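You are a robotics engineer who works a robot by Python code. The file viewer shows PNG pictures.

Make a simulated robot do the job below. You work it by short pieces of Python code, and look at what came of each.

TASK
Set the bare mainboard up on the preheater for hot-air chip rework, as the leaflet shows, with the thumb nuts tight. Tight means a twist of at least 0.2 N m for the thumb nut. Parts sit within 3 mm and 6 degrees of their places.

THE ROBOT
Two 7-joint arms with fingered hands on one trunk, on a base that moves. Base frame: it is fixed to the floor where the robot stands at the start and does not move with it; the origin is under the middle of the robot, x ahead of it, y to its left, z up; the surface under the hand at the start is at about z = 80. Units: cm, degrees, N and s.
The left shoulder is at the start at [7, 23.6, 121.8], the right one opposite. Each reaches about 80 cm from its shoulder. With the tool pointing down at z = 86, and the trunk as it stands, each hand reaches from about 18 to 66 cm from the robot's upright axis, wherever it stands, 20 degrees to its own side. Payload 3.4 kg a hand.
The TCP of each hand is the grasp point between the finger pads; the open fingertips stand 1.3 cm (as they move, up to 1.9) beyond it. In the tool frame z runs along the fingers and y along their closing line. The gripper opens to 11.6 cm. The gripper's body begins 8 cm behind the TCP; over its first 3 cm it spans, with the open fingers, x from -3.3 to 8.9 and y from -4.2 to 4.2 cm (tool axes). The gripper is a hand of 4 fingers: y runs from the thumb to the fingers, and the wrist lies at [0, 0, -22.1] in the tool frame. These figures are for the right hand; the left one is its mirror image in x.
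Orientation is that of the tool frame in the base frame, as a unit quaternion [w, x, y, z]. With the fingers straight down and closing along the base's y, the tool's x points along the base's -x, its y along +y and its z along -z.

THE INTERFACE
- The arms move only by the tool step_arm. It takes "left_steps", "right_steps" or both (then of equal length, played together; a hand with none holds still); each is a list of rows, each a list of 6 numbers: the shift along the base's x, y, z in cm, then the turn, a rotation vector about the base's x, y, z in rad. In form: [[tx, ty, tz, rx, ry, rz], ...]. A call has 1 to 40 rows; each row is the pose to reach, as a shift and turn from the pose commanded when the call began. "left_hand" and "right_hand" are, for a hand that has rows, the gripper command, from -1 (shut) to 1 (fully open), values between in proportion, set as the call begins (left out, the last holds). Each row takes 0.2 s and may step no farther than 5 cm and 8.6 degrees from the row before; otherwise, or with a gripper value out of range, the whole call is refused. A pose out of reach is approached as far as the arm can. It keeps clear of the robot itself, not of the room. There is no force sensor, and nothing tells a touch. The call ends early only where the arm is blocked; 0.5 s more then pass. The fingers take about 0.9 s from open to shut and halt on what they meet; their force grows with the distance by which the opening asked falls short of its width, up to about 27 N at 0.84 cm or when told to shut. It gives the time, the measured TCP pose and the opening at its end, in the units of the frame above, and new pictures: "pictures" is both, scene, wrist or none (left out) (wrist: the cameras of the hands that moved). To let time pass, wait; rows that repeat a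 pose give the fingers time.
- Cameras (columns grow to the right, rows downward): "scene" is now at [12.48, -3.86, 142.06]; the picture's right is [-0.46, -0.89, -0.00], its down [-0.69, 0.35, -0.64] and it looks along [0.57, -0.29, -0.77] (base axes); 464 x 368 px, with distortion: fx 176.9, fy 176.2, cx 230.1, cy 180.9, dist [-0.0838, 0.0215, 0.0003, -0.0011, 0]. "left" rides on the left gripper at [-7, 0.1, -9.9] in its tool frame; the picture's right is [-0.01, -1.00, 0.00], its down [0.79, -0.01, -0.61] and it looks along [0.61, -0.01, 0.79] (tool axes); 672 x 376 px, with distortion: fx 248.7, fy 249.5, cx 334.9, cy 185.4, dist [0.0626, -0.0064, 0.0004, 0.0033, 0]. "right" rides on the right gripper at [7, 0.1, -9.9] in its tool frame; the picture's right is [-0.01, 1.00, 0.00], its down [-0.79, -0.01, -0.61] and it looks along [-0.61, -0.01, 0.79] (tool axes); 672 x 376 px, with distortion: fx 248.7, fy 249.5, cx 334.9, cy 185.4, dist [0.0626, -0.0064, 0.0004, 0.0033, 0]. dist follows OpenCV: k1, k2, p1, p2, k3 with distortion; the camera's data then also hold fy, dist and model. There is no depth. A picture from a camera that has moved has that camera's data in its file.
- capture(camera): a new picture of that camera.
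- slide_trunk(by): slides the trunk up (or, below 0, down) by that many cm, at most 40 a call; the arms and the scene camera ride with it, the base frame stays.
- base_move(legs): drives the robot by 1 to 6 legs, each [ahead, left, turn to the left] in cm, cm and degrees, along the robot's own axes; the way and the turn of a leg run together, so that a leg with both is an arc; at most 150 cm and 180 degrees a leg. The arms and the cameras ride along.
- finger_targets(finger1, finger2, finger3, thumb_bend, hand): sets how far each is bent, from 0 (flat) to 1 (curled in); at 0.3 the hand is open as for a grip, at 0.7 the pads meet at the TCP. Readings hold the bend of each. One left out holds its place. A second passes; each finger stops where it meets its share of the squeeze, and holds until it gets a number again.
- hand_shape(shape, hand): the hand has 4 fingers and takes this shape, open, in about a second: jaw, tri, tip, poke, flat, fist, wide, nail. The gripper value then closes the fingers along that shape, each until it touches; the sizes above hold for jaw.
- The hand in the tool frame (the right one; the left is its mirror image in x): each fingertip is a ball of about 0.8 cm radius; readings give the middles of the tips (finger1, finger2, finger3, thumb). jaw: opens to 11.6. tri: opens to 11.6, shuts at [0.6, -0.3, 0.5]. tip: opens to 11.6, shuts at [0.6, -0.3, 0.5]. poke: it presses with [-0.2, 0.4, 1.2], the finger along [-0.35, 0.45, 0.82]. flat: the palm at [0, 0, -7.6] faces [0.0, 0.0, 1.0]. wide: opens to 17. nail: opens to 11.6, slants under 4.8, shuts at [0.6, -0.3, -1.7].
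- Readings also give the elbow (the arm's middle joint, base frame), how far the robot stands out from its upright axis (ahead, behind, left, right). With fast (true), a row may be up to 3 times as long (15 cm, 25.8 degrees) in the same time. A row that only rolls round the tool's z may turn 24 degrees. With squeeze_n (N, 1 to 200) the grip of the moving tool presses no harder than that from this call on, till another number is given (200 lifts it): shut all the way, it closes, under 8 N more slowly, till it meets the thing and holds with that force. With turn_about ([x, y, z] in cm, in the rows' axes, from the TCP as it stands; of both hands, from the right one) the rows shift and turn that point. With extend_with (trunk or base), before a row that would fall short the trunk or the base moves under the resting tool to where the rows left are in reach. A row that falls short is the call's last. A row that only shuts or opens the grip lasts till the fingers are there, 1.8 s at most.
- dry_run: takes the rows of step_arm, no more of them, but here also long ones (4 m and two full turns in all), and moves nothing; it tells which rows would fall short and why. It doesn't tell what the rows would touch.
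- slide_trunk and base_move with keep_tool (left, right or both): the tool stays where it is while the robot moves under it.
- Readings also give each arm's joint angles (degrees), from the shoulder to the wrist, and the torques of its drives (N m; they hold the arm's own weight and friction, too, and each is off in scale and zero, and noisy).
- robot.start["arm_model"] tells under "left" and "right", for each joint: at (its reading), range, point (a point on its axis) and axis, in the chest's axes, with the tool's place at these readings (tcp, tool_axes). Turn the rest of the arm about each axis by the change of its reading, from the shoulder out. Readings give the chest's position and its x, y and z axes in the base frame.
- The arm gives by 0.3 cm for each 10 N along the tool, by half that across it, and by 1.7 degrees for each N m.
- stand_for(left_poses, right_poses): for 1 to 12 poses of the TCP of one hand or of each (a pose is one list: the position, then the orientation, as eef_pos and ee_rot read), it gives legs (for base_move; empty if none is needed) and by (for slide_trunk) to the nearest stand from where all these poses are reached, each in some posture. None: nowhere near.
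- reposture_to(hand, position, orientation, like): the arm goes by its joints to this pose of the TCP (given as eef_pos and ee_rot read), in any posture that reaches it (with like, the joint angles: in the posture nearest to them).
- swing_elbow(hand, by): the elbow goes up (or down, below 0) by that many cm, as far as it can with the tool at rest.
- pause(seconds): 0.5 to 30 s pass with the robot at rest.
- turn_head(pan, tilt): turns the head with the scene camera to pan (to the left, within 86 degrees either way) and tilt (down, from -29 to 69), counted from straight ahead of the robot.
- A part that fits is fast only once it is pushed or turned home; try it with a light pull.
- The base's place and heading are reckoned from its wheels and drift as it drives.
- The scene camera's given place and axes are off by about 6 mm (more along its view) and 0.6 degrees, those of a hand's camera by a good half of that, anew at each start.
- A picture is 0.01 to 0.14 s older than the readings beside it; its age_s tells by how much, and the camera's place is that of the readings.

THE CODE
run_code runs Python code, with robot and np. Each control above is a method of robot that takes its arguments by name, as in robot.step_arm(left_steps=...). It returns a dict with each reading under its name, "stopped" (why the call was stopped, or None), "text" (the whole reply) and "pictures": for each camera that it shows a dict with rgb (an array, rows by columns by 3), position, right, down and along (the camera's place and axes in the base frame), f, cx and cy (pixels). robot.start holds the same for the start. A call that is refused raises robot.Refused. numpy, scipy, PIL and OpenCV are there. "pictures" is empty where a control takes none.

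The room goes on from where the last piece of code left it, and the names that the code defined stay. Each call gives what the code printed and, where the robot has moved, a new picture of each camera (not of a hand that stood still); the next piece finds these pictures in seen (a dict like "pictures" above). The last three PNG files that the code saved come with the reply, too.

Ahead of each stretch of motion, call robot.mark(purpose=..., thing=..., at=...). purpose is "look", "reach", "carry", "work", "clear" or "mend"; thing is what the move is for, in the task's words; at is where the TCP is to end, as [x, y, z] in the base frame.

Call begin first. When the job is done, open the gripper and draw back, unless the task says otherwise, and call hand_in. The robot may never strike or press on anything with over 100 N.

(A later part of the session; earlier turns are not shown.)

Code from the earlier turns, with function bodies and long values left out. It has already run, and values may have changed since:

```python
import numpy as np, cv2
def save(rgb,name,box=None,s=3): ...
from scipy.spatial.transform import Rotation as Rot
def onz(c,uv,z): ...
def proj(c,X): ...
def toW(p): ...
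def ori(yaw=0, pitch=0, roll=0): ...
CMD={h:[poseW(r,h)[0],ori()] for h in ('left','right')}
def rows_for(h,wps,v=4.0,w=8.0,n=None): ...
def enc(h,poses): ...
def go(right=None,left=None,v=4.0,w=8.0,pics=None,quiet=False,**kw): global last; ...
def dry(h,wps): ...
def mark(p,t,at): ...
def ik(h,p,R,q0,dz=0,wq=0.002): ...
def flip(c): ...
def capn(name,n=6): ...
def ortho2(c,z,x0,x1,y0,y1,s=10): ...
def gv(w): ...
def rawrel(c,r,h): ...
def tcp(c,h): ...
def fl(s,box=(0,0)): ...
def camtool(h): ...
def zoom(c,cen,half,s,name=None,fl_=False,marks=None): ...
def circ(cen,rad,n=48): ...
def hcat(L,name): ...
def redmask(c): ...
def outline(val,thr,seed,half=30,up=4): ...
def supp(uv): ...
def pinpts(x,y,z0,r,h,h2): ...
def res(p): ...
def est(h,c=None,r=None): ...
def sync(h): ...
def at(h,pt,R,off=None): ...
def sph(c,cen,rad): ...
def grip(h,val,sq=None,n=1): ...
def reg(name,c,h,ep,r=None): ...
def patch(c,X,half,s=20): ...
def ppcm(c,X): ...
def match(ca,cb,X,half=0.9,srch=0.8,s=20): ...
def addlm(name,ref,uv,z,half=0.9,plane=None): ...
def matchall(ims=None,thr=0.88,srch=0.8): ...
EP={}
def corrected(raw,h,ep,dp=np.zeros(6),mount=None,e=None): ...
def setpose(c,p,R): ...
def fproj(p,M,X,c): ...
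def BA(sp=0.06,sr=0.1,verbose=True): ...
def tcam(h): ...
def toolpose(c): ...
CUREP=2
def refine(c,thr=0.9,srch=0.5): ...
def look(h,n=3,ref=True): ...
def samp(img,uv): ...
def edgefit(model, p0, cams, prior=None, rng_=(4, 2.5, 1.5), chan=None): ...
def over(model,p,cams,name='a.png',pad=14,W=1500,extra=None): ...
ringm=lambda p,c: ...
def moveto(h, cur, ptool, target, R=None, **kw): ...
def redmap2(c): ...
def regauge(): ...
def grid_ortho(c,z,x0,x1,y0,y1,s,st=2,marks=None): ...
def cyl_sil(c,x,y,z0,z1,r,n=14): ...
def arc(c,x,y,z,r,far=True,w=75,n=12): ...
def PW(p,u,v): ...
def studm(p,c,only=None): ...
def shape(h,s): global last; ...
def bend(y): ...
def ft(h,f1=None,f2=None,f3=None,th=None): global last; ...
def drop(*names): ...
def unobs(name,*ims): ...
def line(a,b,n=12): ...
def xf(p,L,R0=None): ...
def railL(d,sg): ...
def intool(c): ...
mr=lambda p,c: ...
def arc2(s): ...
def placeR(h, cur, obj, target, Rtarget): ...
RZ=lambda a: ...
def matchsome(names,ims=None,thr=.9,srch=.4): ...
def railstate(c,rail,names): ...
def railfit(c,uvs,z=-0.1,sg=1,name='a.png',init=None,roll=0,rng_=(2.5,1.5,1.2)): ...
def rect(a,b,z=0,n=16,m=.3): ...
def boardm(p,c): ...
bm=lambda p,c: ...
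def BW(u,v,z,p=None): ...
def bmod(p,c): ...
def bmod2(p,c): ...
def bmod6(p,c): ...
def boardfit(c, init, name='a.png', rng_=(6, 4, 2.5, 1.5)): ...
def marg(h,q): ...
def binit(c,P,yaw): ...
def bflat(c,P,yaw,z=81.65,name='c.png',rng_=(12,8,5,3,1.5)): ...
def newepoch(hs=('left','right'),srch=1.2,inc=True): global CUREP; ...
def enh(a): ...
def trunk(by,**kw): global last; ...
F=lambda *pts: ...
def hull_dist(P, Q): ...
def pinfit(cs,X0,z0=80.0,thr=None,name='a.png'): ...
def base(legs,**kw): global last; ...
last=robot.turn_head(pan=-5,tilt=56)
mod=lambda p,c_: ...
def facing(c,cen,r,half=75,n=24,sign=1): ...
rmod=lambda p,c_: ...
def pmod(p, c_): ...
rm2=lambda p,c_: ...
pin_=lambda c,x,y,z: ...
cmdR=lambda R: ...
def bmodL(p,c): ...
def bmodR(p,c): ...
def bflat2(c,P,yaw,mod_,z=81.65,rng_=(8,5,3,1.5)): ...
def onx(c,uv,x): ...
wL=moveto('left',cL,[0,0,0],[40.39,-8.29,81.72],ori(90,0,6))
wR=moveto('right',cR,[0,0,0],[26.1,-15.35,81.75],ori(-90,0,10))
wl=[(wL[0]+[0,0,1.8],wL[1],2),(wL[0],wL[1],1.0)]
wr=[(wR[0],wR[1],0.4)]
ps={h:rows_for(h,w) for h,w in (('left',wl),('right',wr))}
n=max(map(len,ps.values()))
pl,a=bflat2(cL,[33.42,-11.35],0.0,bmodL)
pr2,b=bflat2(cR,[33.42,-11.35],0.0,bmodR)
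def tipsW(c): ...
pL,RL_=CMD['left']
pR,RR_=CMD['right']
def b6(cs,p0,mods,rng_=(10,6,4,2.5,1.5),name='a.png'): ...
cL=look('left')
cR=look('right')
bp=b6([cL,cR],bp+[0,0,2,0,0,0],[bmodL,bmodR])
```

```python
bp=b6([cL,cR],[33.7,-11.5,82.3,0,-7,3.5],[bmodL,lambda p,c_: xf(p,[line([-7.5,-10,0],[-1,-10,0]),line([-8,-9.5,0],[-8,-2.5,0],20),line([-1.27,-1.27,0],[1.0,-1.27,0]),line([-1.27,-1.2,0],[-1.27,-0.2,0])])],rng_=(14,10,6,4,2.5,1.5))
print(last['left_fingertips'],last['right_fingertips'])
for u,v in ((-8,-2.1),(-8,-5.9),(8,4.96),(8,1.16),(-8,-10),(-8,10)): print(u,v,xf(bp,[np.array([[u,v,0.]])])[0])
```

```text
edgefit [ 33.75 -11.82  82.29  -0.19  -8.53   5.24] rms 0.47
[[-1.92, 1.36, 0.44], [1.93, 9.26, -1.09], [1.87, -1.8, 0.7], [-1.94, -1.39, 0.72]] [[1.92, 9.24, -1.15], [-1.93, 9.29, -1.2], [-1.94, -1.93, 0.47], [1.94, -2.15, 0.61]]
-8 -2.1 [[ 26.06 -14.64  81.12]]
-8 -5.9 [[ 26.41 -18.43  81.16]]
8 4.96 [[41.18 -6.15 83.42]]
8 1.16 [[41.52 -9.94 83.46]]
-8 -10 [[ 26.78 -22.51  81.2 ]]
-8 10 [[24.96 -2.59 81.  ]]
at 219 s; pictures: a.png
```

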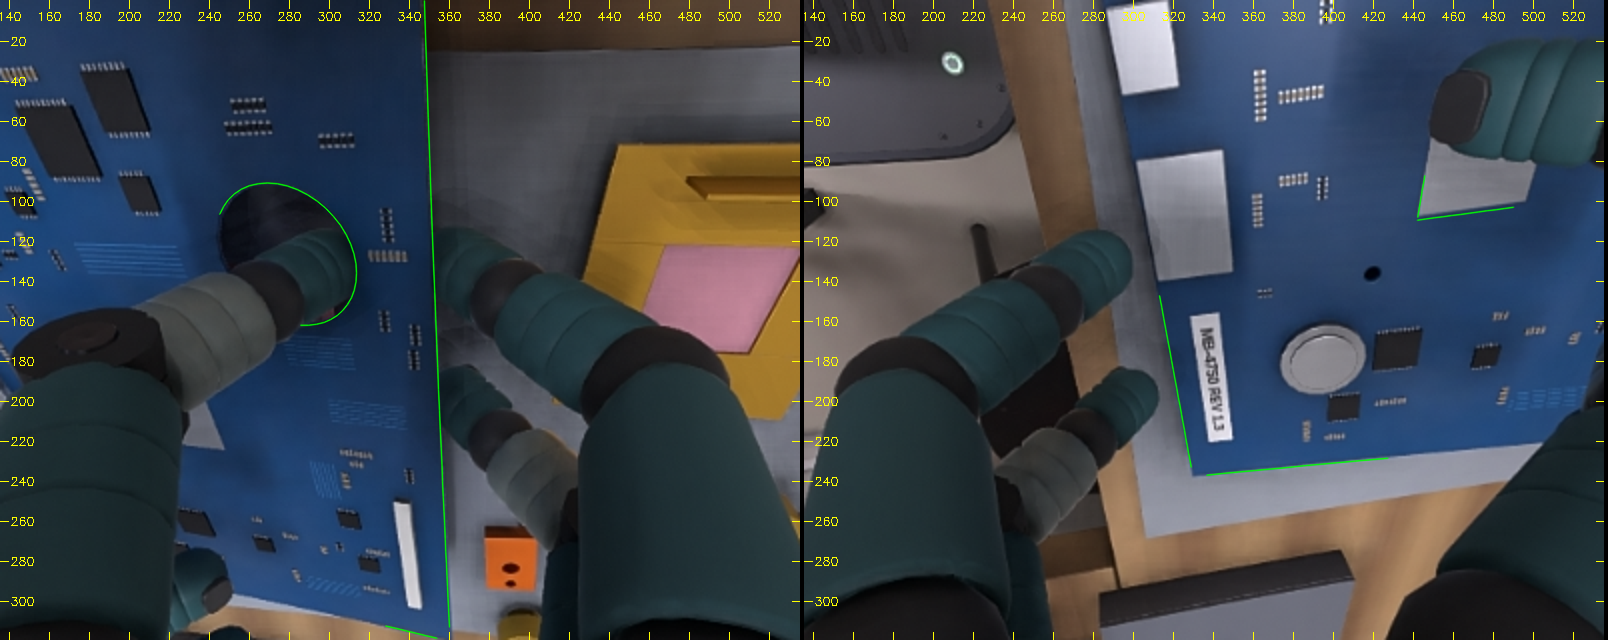

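```python
mark('mend','mainboard',[36.5,-8.4,83.4])
ft('right',f3=0.66,th=0.66)
pinchL=np.array([-1.9,0,0.5]); pt,Rt=toolpose(cL); P=pt+Rt.apply(pinchL); print(P)
wL=moveto('left',cL,pinchL,P+[-3.7,0,0.05],RZ(-5)*Rt)
hookR=np.array([0,-1.5,0.5]); RR=ori(-90,0,25)
w1=moveto('right',cR,hookR,[20.3,-15.4,82.6],RR); w2=moveto('right',cR,hookR,[20.2,-15.4,79.0],RR)
wl=[(wL[0],wL[1],0.65)]; wr=[(w1[0],w1[1],1.6),(w2[0],w2[1],1.3)]
def dry2(wl,wr):
    ps={h:rows_for(h,w) for h,w in (('left',wl),('right',wr))}; n=max(map(len,ps.values()))
    print(robot.dry_run(**{h+'_steps':enc(h,ps[h]+[ps[h][-1]]*(n-len(ps[h]))) for h in ps})['text'])
dry2(wl,wr)
w3=moveto('right',cR,hookR,[22.2,-15.4,82.2],RR); dry2(wl,wr+[w3])
print(ik('right',w3[0],w3[1],np.array(last['right_joint angles'])))
```

```text
None [[1.92, 9.24, -1.15], [-1.93, 9.29, -1.2], [-1.91, -1.38, 0.52], [1.9, -1.45, 0.54]] [0.01, 0.0, 0.66, 0.66] 9.18
[40.23 -6.47 82.91]
every row is in reach
left fingertips at the last pose, as now bent (base frame): [[53.6, -22.6, 83.1], [45.0, -24.2, 85.6], [55.1, -26.9, 82.6], [56.0, -23.2, 82.7]]
right fingertips at the last pose, as now bent (base frame): [[46.3, -28.7, 85.0], [45.7, -32.4, 85.1], [36.9, -30.9, 79.0], [37.5, -27.2, 79.0]]
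every row is in reach
left fingertips at the last pose, as now bent (base frame): [[53.6, -22.6, 83.1], [45.0, -24.2, 85.6], [55.1, -26.9, 82.6], [56.0, -23.2, 82.7]]
right fingertips at the last pose, as now bent (base frame): [[48.3, -29.0, 88.2], [47.7, -32.8, 88.3], [38.9, -31.2, 82.2], [39.5, -27.5, 82.2]]
(array([  40.85,   49.53, -102.76,  137.55,    6.01,  -86.91,   98.98]), np.float64(0.000883896715348511))
at 220 s; pictures: scene, right
```

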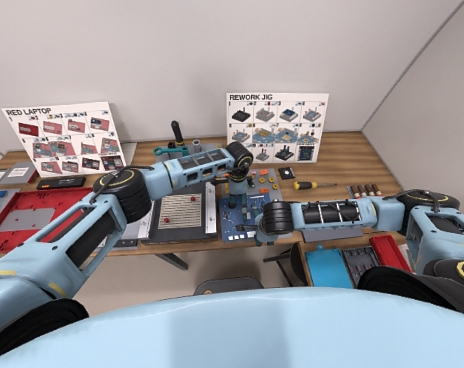

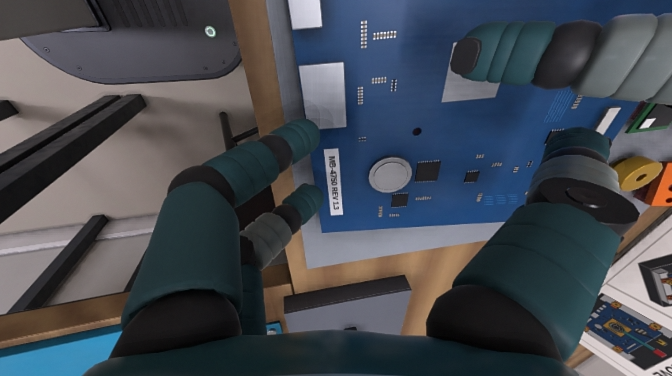

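```python
bmodR2=lambda p,c_: xf(p,[line([-7.5,-10,0],[-1,-10,0]),line([-8,-9.5,0],[-8,-7,0],10),line([-1.27,-1.27,0],[1.0,-1.27,0]),line([-1.27,-1.2,0],[-1.27,-0.2,0])])
cL=look('left'); cR=look('right')
bp=b6([cL,cR],[33.5,-11.5,82.3,0,-8.5,2.5],[bmodL,bmodR2],rng_=(14,10,6,4,2.5,1.5))
print(last['left_fingertips'],tipsW(cL))
```

```text
L_82 tcp [40.32 -8.43 83.48] -cmd [ 0.72 -0.19 -0.54] [-0.22 -0.    1.16] fit None
R_83 tcp [ 26.8  -15.37  83.68] -cmd [ 0.68 -0.27  0.16] [0.22 0.04 0.97] fit (2, 0.43, array([-0.  , -0.08,  0.06, -0.06, -0.05, -0.09]))
edgefit [ 33.63 -11.62  82.29  -0.06  -9.33   2.62] rms 0.45
[[-1.88, 1.18, 0.46], [1.93, 9.26, -1.09], [1.83, -1.56, 0.8], [-1.94, -1.39, 0.72]] [[ 39.1   -6.56  83.14]
 [ 31.24 -10.39  85.56]
 [ 41.79 -10.26  82.52]
 [ 41.62  -6.49  82.61]]
at 220 s; pictures: a.png
```

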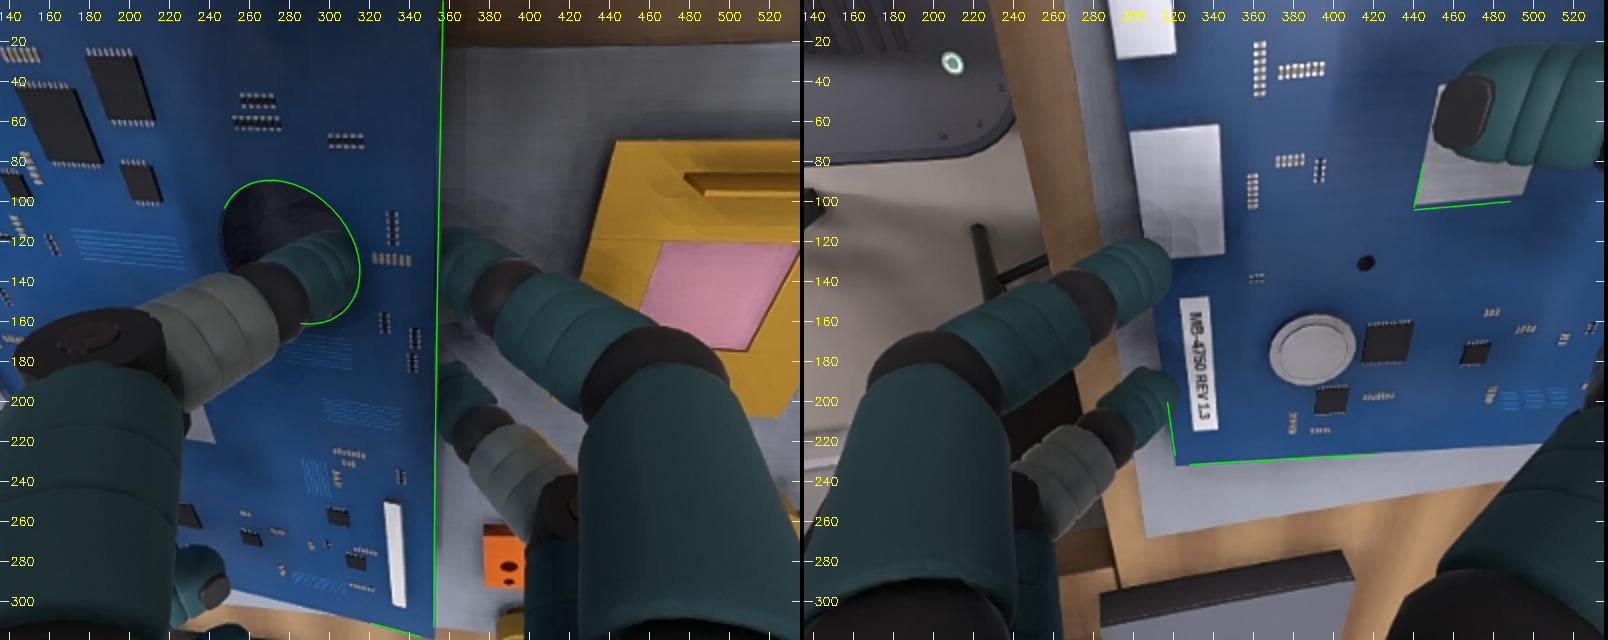

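```python
pt,Rt=toolpose(cL); P=pt+Rt.apply(pinchL)
wL=moveto('left',cL,pinchL,P+[-3.7,0,-0.05],RZ(-1.5)*Rt)
w2=moveto('right',cR,hookR,[20.2,-15.4,78.5],RR)
wl=[(wL[0],wL[1],0.65)]; wr=[(w1[0],w1[1],1.6),(w2[0],w2[1],1.4)]
go(left=wl,right=wr)
cL=look('left'); cR=look('right')
bmodR3=lambda p,c_: xf(p,[line([-7.5,-10,0],[-2,-10,0]),line([-8,-9.5,0],[-8,2,0],20),line([-1.27,-1.27,0],[1.0,-1.27,0]),line([-1.27,-1.2,0],[-1.27,-0.2,0])])
bp=b6([cL,cR],[29.9,-11.4,81.8,0,-12.8,0.5],[bmodL,bmodR3],rng_=(14,10,6,4,2.5,1.5))
print(tipsW(cL),tipsW(cR))
for u,v in ((-8,-2.1),(-8,-5.9),(8,4.96),(8,1.16)): print(u,v,xf(bp,[np.array([[u,v,-.16]])])[0])
```

```text
right pos [ 20.56 -14.83  79.68] err [-0.1   0.3   0.25] rot err [0.17 0.06 0.51] w 9.15 bend [0.01, 0.0, 0.66, 0.66] J [36.8, 47.5, -107.1, 132.6, -1.1, -84.1, 102.3]
left pos [35.82 -7.92 83.62] err [-0.03  0.32 -0.34] rot err [-0.67 -0.57  0.32] w 1.14 bend [0.67, 0.01, 0.63, 0.68] J [63.3, 2.9, -91.7, 73.5, -109.7, 81.3, 70.1]
L_84 tcp [36.63 -8.25 83.65] -cmd [ 0.78 -0.   -0.31] [-0.64 -0.49  1.23] fit (1, 0.98, array([ 0.03,  0.07, -0.05,  0.07,  0.01,  0.06]))
R_85 tcp [ 21.35 -15.41  79.69] -cmd [ 0.68 -0.28  0.26] [0.12 0.02 1.16] fit (1, 0.11, array([-0.01, -0.02, -0.01, -0.  ,  0.01, -0.03]))
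edgefit [ 29.63 -10.77  81.72   0.55 -15.25  -4.3 ] rms 0.46
[[ 35.24  -6.3   83.36]
 [ 27.48  -9.96  85.66]
 [ 38.03 -10.18  82.48]
 [ 37.99  -6.34  82.78]] [[ 29.23 -13.48  84.65]
 [ 29.27 -17.33  84.7 ]
 [ 20.33 -17.32  78.63]
 [ 20.26 -13.51  78.6 ]]
-8 -2.1 [[ 21.82 -12.26  79.43]]
-8 -5.9 [[ 21.55 -16.05  79.36]]
8 4.96 [[37.73 -6.42 83.76]]
8 1.16 [[ 37.45 -10.21  83.69]]
at 222 s; pictures: scene, right, left, a.png
```

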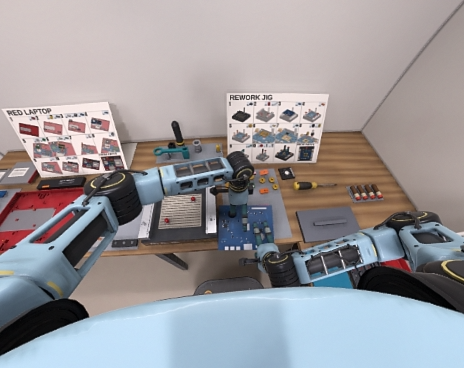

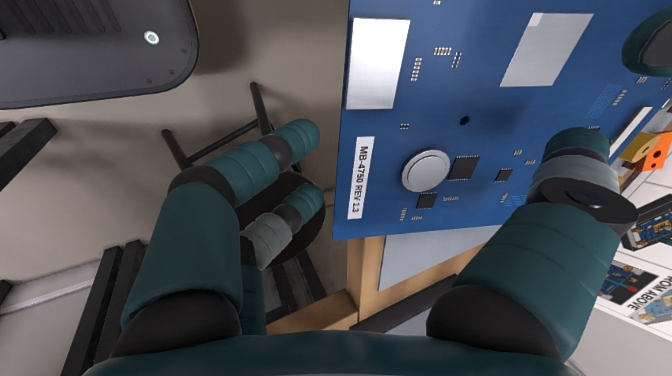

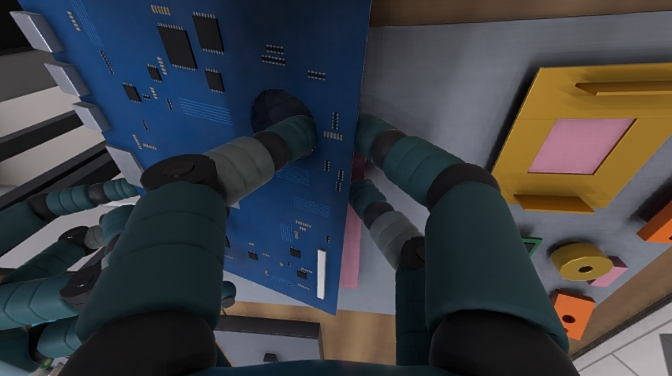

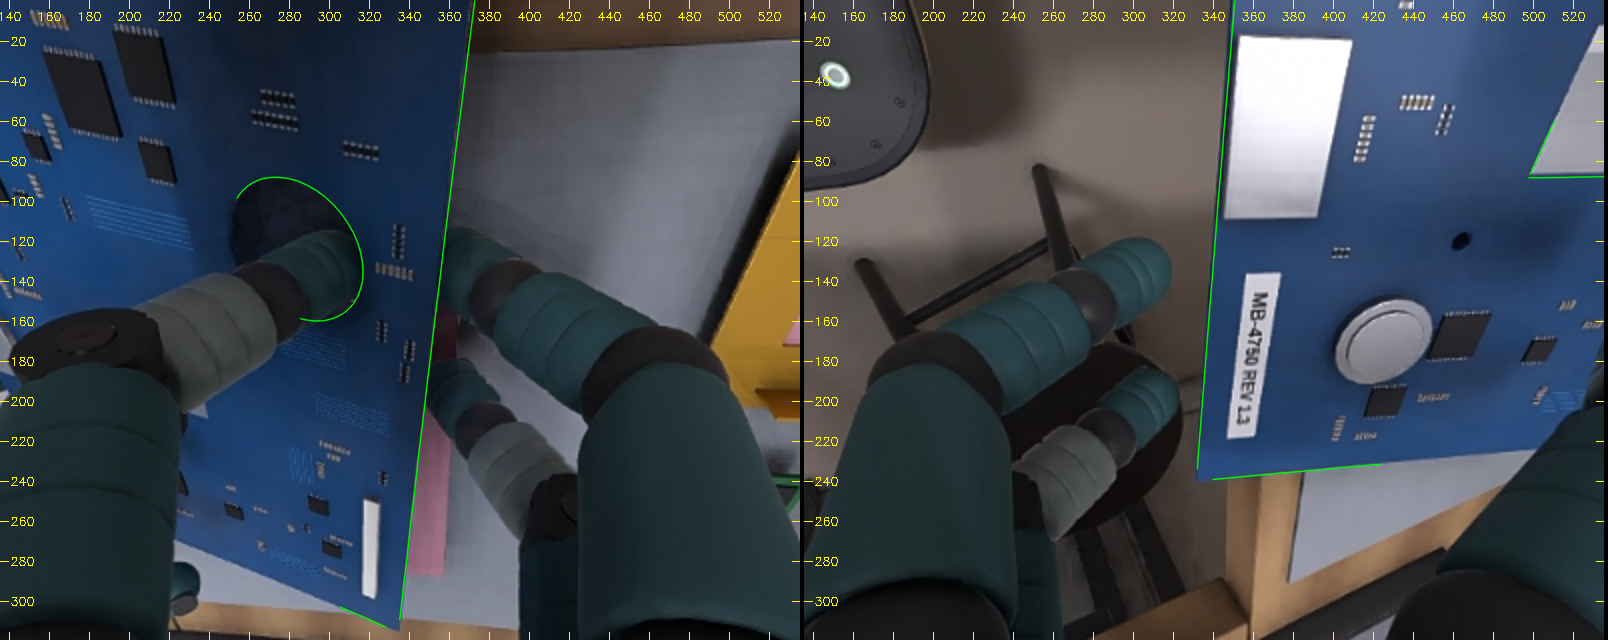

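```python
print('bench edge',onz(cR,np.array([[364.5,242],[358,318]]),80.0))
print(last['left_fingertips'],last['left_bend'])
save(flip(cL),'b.png',None,2.2)
```

```text
bench edge [[ 23.21 -20.76  80.  ]
 [ 23.16 -30.27  80.  ]]
[[-1.92, 1.4, 0.41], [1.93, 9.26, -1.09], [1.89, -1.55, 1.04], [-1.94, -1.39, 0.72]] [0.67, 0.01, 0.63, 0.68]
at 222 s; pictures: b.png
```

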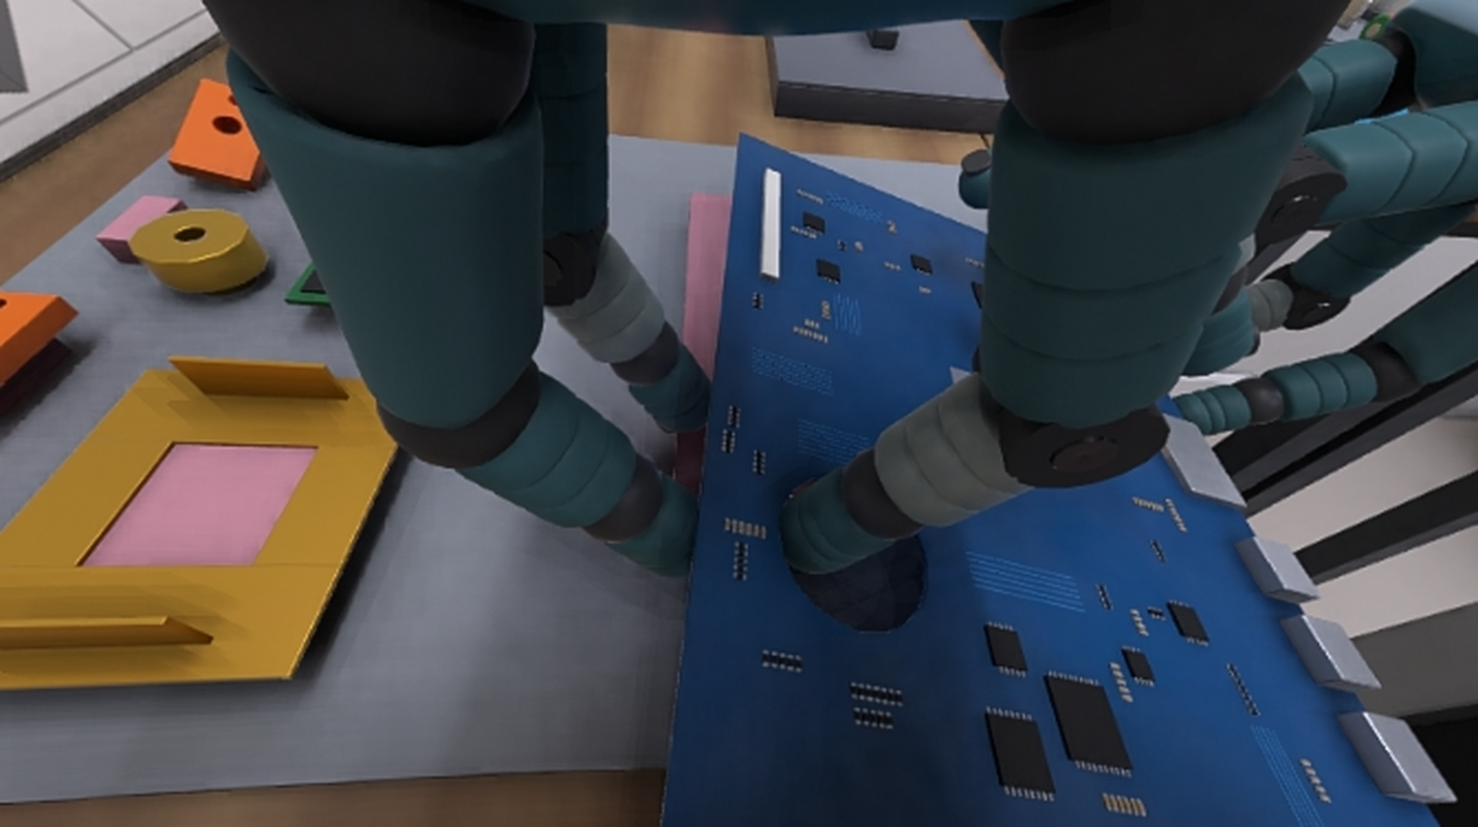

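```python
mark('carry','mainboard',[23,-15.3,83.7])
RR=ori(-94,0,25); hookR=np.array([0,-1.42,0.53])
W_=lambda P: moveto('right',cR,hookR,P,RR)
wr=[(*W_([20.9,-15.2,77.8]),1.0),(*W_([22.2,-15.2,77.85]),0.8),(*W_([22.1,-15.2,79.3]),0.7),(*W_([21.85,-15.17,80.8]),0.8),(*W_([21.75,-15.15,82.4]),0.8)]
dry('right',wr)
go(right=wr[:2])
cR=look('right'); print(tipsW(cR))
go(right=wr[2:])
cL=look('left'); cR=look('right')
bp=b6([cL,cR],[29.4,-10.8,83.85,0,0,-4.3],[bmodL,bmodR3],rng_=(14,10,6,4,2.5,1.5))
print(tipsW(cL),tipsW(cR))
for u,v in ((-8,-3.1),(-8,-6.9),(8,4.96),(8,1.16)): print(u,v,xf(bp,[np.array([[u,v,-.16]])])[0])
```

```text
every row is in reach
right fingertips at the last pose, as now bent (base frame): [[47.8, -29.3, 88.2], [47.0, -33.0, 88.4], [38.3, -30.8, 82.3], [39.2, -27.2, 82.3]]
right pos [ 22.53 -14.73  78.76] err [-0.04  0.26  0.09] rot err [0.27 0.25 0.4 ] w 9.15 bend [0.01, 0.0, 0.66, 0.66] J [36.5, 45.3, -103.7, 128.6, 2.0, -84.0, 103.8]
R_86 tcp [ 23.29 -15.28  78.71] -cmd [ 0.71 -0.29  0.04] [0.25 0.15 1.24] fit None
[[ 31.3  -13.92  83.65]
 [ 31.06 -17.76  83.7 ]
 [ 22.13 -17.12  77.66]
 [ 22.33 -13.31  77.62]]
right pos [ 22.14 -14.76  83.32] err [0.02 0.18 0.1 ] rot err [0.35 0.18 0.42] w 9.28 bend [0.01, 0.0, 0.65, 0.66] J [39.5, 47.6, -102.5, 138.0, 5.5, -90.8, 102.8]
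L_87 tcp [36.64 -8.25 83.64] -cmd [ 0.78 -0.01 -0.32] [-0.67 -0.47  1.19] fit (1, 0.93, array([ 0.03,  0.07, -0.05,  0.07,  0.01,  0.07]))
R_88 tcp [ 22.94 -15.35  83.34] -cmd [ 0.81 -0.41  0.12] [0.29 0.07 1.19] fit (3, 0.2, array([-0.02, -0.05,  0.01, -0.02,  0.01, -0.08]))
edgefit [ 29.53 -10.72  83.64   0.43  -0.79  -3.21] rms 0.36
[[ 35.44  -6.37  83.42]
 [ 27.49  -9.96  85.66]
 [ 38.03 -10.18  82.47]
 [ 37.99  -6.35  82.77]] [[ 30.95 -14.    88.28]
 [ 30.7  -17.84  88.34]
 [ 21.63 -17.07  82.24]
 [ 21.97 -13.37  82.29]]
-8 -3.1 [[ 21.37 -13.36  83.35]]
-8 -6.9 [[ 21.16 -17.16  83.31]]
8 4.96 [[37.79 -6.21 83.63]]
8 1.16 [[ 37.58 -10.01  83.6 ]]
at 225 s; pictures: scene, right, a.png
```

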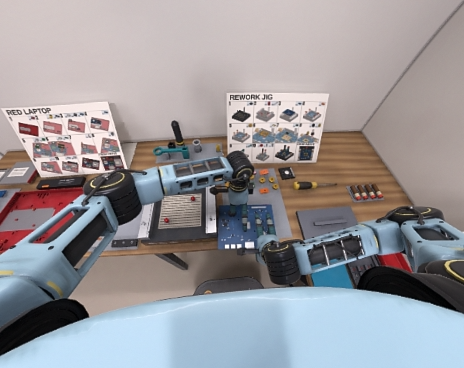

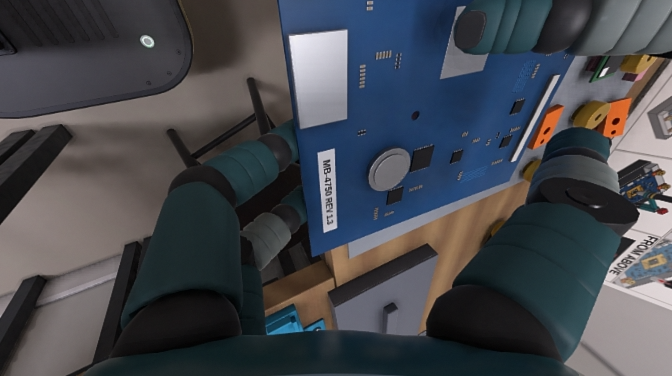

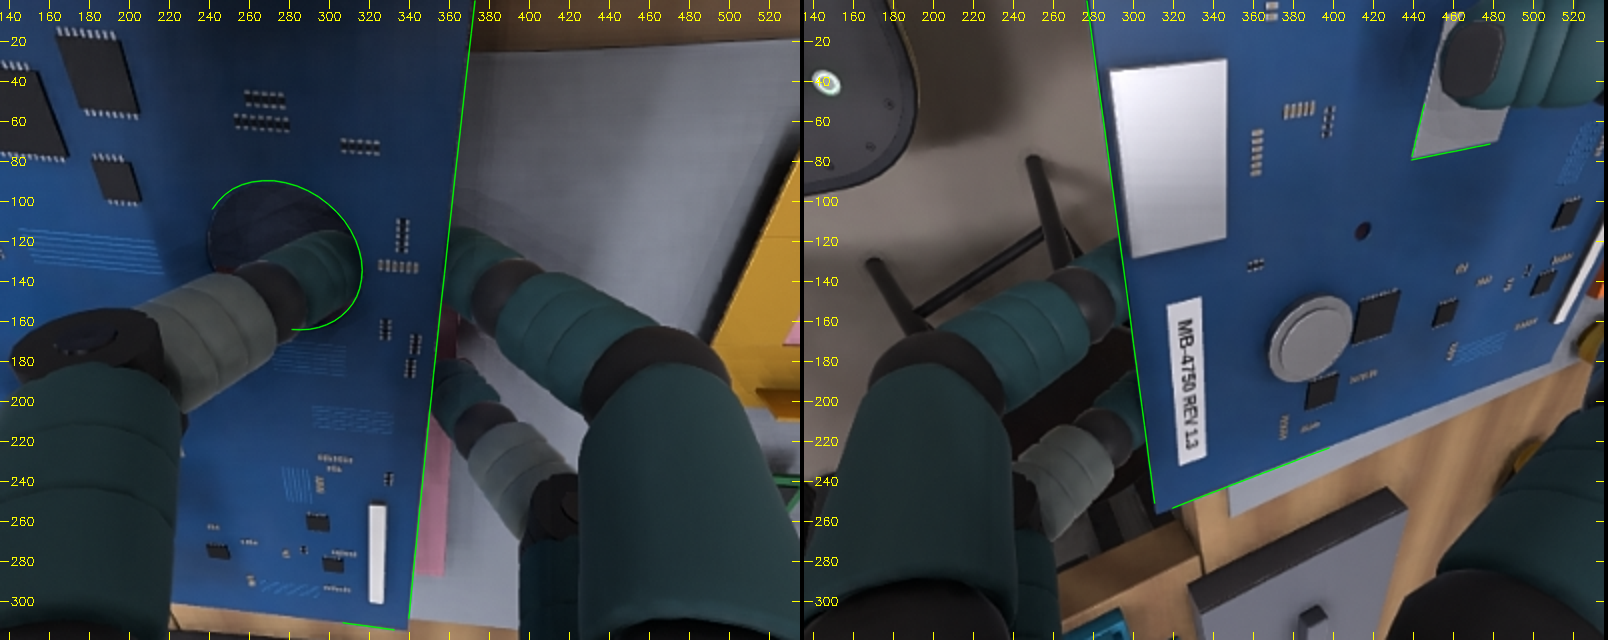

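```python
trunk(7.5)
cL=look('left'); cR=look('right')
bp=b6([cL,cR],bp+[0,0,7.5,0,0,0],[bmodL,bmodR3],rng_=(10,6,4,2.5,1.5))
print(tipsW(cL),tipsW(cR))
def edges(bp):
    for u,v in ((-8,-3.1),(-8,-6.9),(8,4.96),(8,1.16)): print(u,v,xf(bp,[np.array([[u,v,-.16]])])[0])
edges(bp)
```

```text
None [-82.8, 11.2]
left pos [35.85 -7.8  90.9 ] err [ 0.    0.45 -0.56] rot err [-0.45 -0.15  0.15] w 1.18 bend [0.66, 0.01, 0.66, 0.68] J [63.2, 2.6, -91.8, 72.9, -109.4, 81.3, 69.6]
right pos [ 22.05 -14.84  90.84] err [-0.07  0.11  0.12] rot err [0.35 0.18 0.42] w 9.08 bend [0.01, 0.0, 0.66, 0.65] J [39.6, 47.5, -102.8, 137.8, 5.4, -90.7, 103.0]
L_89 tcp [36.61 -8.23 90.81] -cmd [ 0.75  0.01 -0.65] [-0.41 -0.14  1.08] fit (1, 0.23, array([ 0.01, -0.02,  0.02, -0.03, -0.03, -0.  ]))
R_90 tcp [ 22.9  -15.3   90.73] -cmd [ 0.78 -0.36  0.01] [0.33 0.06 1.28] fit None
edgefit [ 29.38 -10.73  90.97  -3.22  -1.12  -2.12] rms 0.48
[[ 35.4   -6.38  90.51]
 [ 27.47  -9.93  92.87]
 [ 37.57 -10.18  89.57]
 [ 37.96  -6.33  89.94]] [[ 30.9  -13.94  95.68]
 [ 30.67 -17.78  95.73]
 [ 21.69 -17.08  89.69]
 [ 21.96 -13.45  89.81]]
-8 -3.1 [[ 21.27 -13.54  90.82]]
-8 -6.9 [[ 21.13 -17.34  91.03]]
8 4.96 [[37.56 -6.09 90.7 ]]
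8 1.16 [[37.42 -9.88 90.91]]
at 227 s; pictures: scene, right, left, a.png
```

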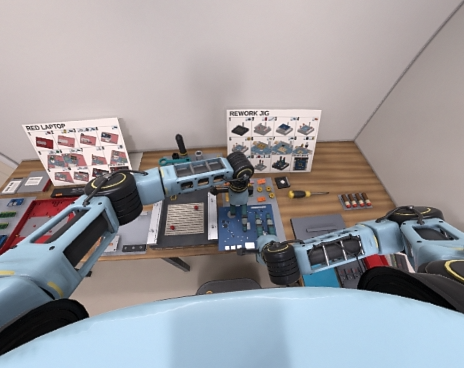

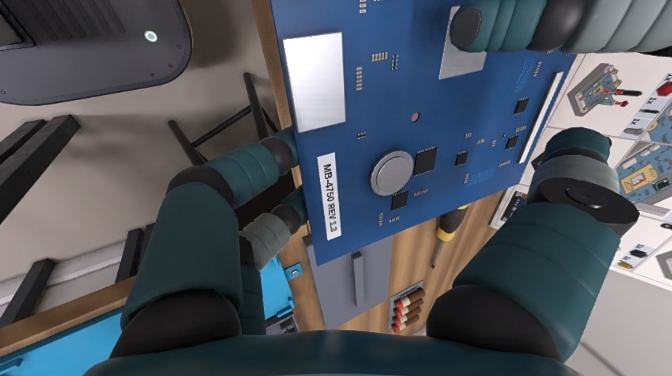

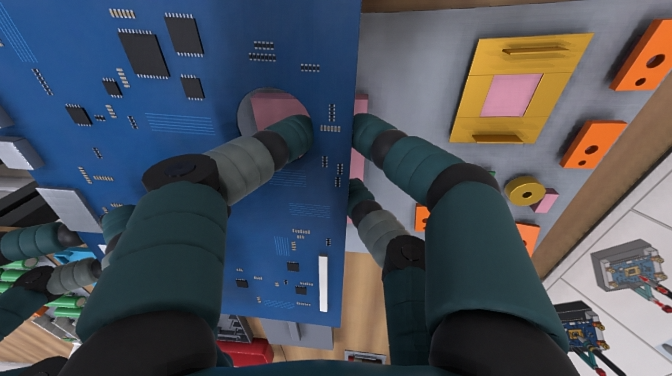

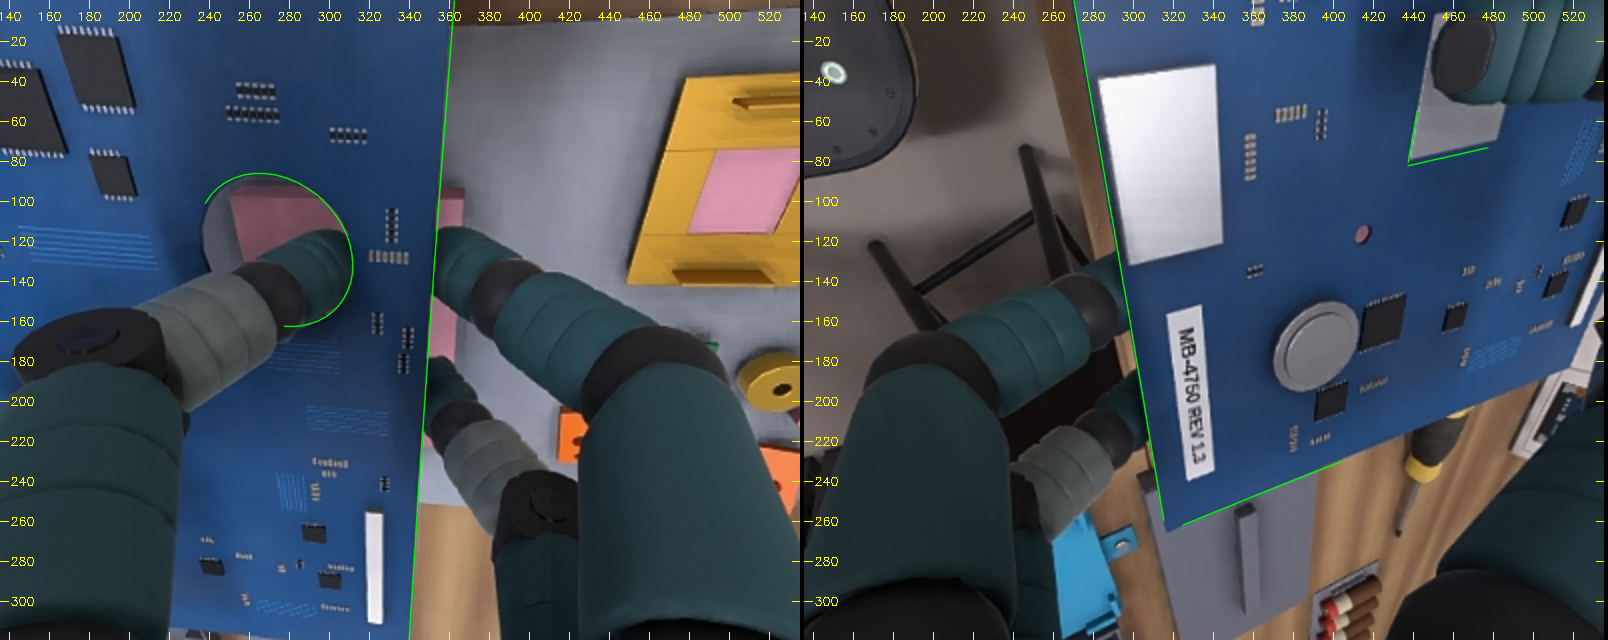

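```python
def baseW():
    b=np.array(last['robot x, y, heading']); p=toW([b[0],b[1],0]); e=EP[CUREP]; E=RZ(e[5]); o=np.array([40,0,0.])
    return (E.apply(p-o)+o+e[:3])[:2], b[2]+9.1+e[5]
B,th=baseW(); print(B,th)
dth=0.35-bp[5]; T=np.array([33.2,12.69]); C=bp[:2]
B2=T-RZ(dth).apply(np.r_[C-B,0])[:2]; d=RZ(-(th+dth/2)).apply(np.r_[B2-B,0]); print(B2,d,dth)
base([d[0],d[1],dth])
cs=newepoch(); cL,cR=cs
bp=b6([cL,cR],[33.2,12.69,90.97,-3.2,-1.1,0.35],[bmodL,bmodR3],rng_=(14,10,6,4,2.5,1.5))
print(tipsW(cL),tipsW(cR)); edges(bp)
```

```text
[-4.26 -3.28] 0.7800297209685888
[-0.73 18.69] [ 4.3  21.83  0.  ] 2.470726824089478
None [ 15.13 -12.67  -9.1 ] [22.64  8.92 -6.7 ] W [-0.88 20.18  0.  ] 2.3999999999999995
left pos [39.84 15.91 90.92] err [-0.23 -0.06 -0.54] rot err [-0.24 -0.24  0.1 ] w 1.12 bend [0.68, 0.01, 0.65, 0.68] J [63.2, 2.5, -91.8, 72.8, -109.3, 81.5, 69.7]
right pos [26.32  8.42 90.83] err [-0.31 -0.28  0.11] rot err [0.27 0.16 0.26] w 8.27 bend [0.01, 0.0, 0.66, 0.67] J [39.6, 47.5, -102.8, 137.9, 5.3, -90.7, 103.0]
L_91 tcp [40.3  15.71 90.87] -cmd [ 0.24 -0.26 -0.59] [-0.1  -0.02  0.82] fit None
R_92 tcp [26.89  7.9  90.81] -cmd [ 0.26 -0.8   0.09] [0.27 0.11 1.11] fit None
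[ 0.54 -0.19  0.01 -0.01 -0.    0.9 ] [('L_91', 2, np.float64(0.7)), ('R_92', 7, np.float64(0.1))]
[ 0.54 -0.19  0.01 -0.01 -0.    0.9 ] [('L_91', 3, np.float64(0.17)), ('R_92', 7, np.float64(0.14))]
edgefit [33.11 13.38 91.45 -7.21  1.02 -1.52] rms 0.36
[[39.02 17.73 90.59]
 [31.16 13.79 93.  ]
 [41.13 13.93 89.55]
 [41.65 17.7  90.03]] [[34.77  9.71 95.8 ]
 [34.69  5.87 95.85]
 [25.69  6.2  89.82]
 [26.29  9.93 90.7 ]]
-8 -3.1 [[25.03 10.51 91.81]]
-8 -6.9 [[24.94  6.74 92.29]]
8 4.96 [[41.23 18.06 90.54]]
8 1.16 [[41.13 14.29 91.02]]
at 230 s; pictures: scene, right, left, a.png
```

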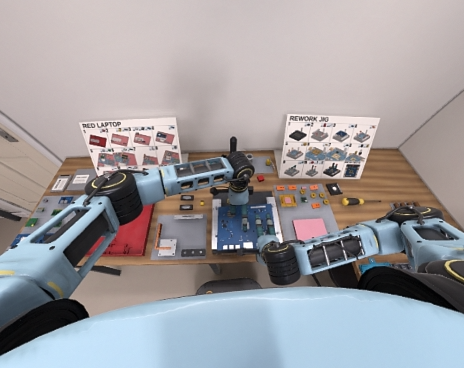

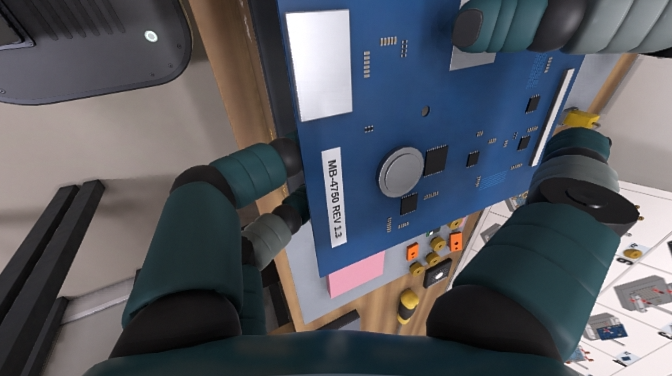

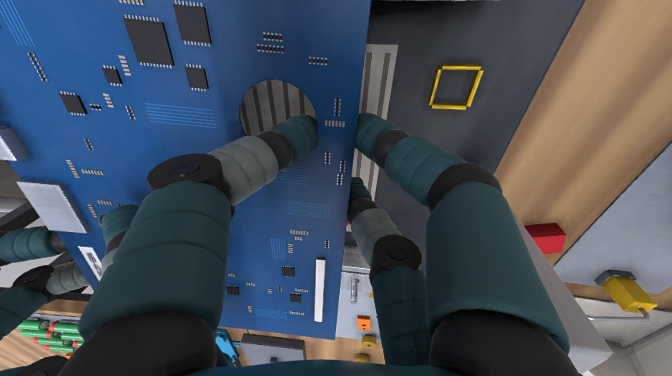

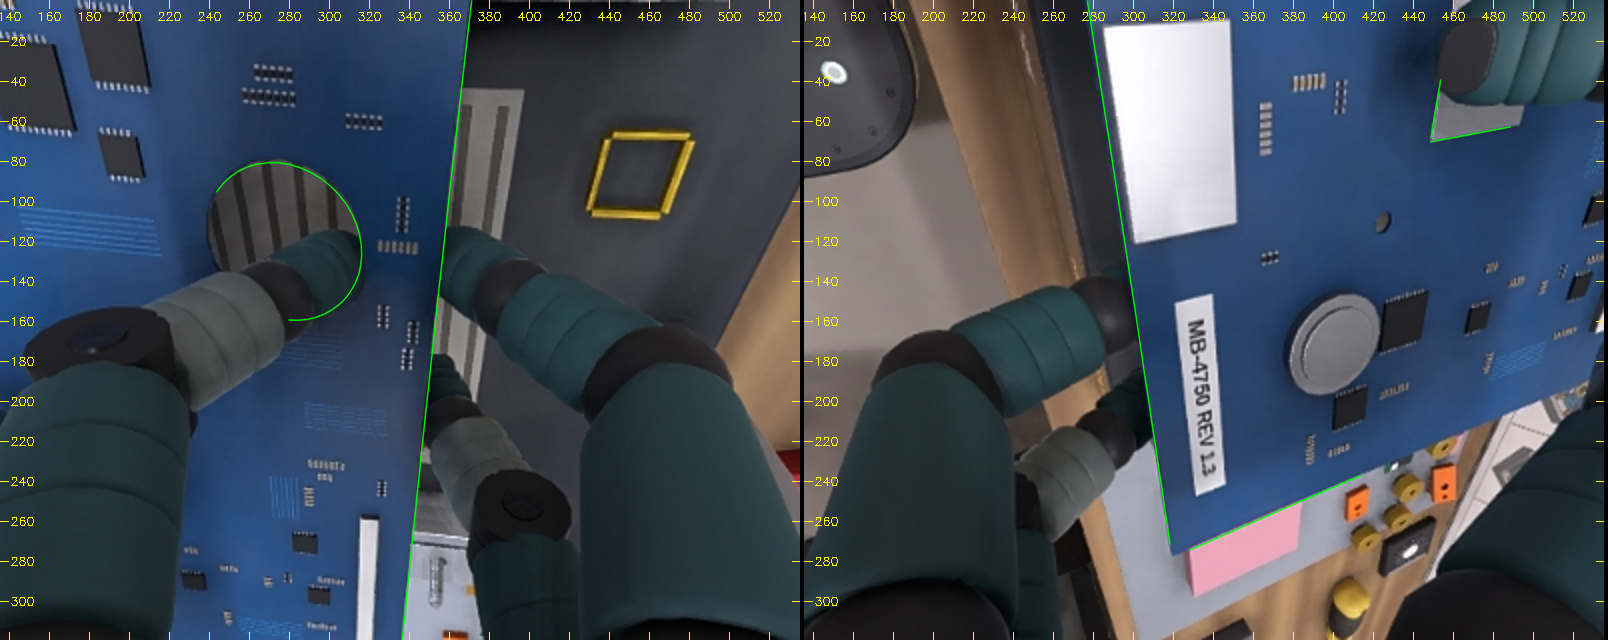

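```python
def Rb(p): return Rot.from_rotvec(np.radians(p[3:6]))
def carry(bp,tp,rotR=False):
    dR=Rb(tp)*Rb(bp).inv(); T=lambda X: dR.apply(X-bp[:3])+tp[:3]
    pt,Rt=toolpose(cL); wL=moveto('left',cL,[0,0,0],T(pt),dR*Rt)
    pt,Rt=toolpose(cR); X=xf(bp,[np.array([[-8,-3.1,-.16]])])[0][0]; loc=Rt.inv().apply(X-pt)
    wR=moveto('right',cR,loc,T(X),RZ(tp[5]-bp[5])*Rt); return wL,wR
tp=np.array([33.2,12.67,87.85,-0.3,2.0,0.35])
wL,wR=carry(bp,tp)
tm=tp+[0,0,2.2,-2.5,0,0]; mL,mR=carry(bp,tm)
wl=[(*mL,1.0),(*wL,1.2)]; wr=[(*mR,1.0),(*wR,1.2)]
print([len(rows_for(h,w)) for h,w in (('left',wl),('right',wr))]); 
def both(L,R,n):
    # waypoint lists played in step, n rows per leg
    out={}
    for h,W in (('left',L),('right',R)):
        p,Q=CMD[h]; o=[]
        for (q,Q2),k in zip(W,n):
            rv=(Q2*Q.inv()).as_rotvec()
            for i in range(1,k+1): o.append((p+(q-p)*i/k,Rot.from_rotvec(rv*i/k)*Q,99))
            p,Q=q,Q2
        out[h]=o
    return out
B_=both([mL,wL],[mR,wR],[2,2]); dry2(B_['left'],B_['right'])
```

```text
[4, 4]
every row is in reach
left fingertips at the last pose, as now bent (base frame): [[61.2, 0.0, 87.4], [52.9, -3.1, 89.4], [62.7, -3.9, 85.9], [63.8, -0.3, 86.8]]
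right fingertips at the last pose, as now bent (base frame): [[55.9, -7.4, 91.9], [55.3, -11.1, 92.0], [46.4, -9.6, 86.0], [47.5, -5.9, 86.9]]
at 230 s; pictures: scene
```

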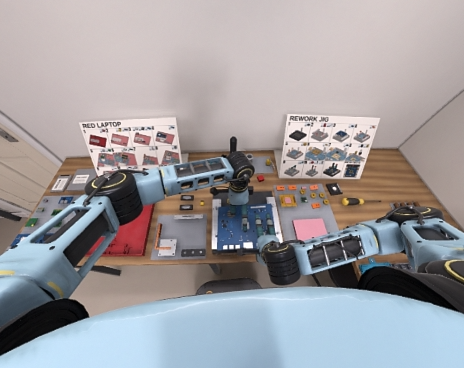

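```python
go(left=B_['left'],right=B_['right'])
cL=look('left'); cR=look('right')
bp=b6([cL,cR],tp,[bmodL,bmodR3],rng_=(14,10,6,4,2.5,1.5))
print(tipsW(cL),tipsW(cR)); edges(bp)
save(flip(cL),'b.png',None,2.2); save(flip(cR),'c.png',None,2.2)
```

```text
right pos [26.52  7.51 87.03] err [-0.38 -0.27  0.13] rot err [0.21 0.11 0.54] w 8.14 bend [0.01, 0.0, 0.66, 0.67] J [37.5, 48.8, -104.8, 131.6, 1.4, -82.7, 102.0]
left pos [39.9  15.73 87.64] err [-0.16  0.2  -0.41] rot err [-0.23 -0.14  0.24] w 1.22 bend [0.67, 0.01, 0.65, 0.68] J [61.1, -6.8, -95.2, 57.8, -110.2, 82.9, 68.6]
L_93 tcp [40.25 15.57 87.65] -cmd [ 0.18  0.04 -0.41] [-0.18 -0.03  1.21] fit (5, 0.23, array([-0.03,  0.  , -0.03,  0.02,  0.02,  0.05]))
R_94 tcp [27.05  7.21 86.99] -cmd [ 0.16 -0.57  0.1 ] [0.22 0.08 1.29] fit (5, 0.25, array([ 0.02, -0.01,  0.05, -0.08, -0.06,  0.03]))
edgefit [33.09 12.9  88.02 -0.7   2.17 -0.3 ] rms 0.33
[[38.88 17.42 87.58]
 [31.31 12.95 89.62]
 [41.03 13.93 86.2 ]
 [41.6  17.56 86.94]] [[34.93  9.18 91.93]
 [34.99  5.33 91.99]
 [25.98  5.35 85.95]
 [26.59  9.1  86.9 ]]
-8 -3.1 [[25.07  9.84 88.2 ]]
-8 -6.9 [[25.05  6.04 88.25]]
8 4.96 [[41.1  17.81 87.49]]
8 1.16 [[41.08 14.01 87.54]]
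at 231 s; pictures: scene, right, left, a.png, b.png, c.png
```

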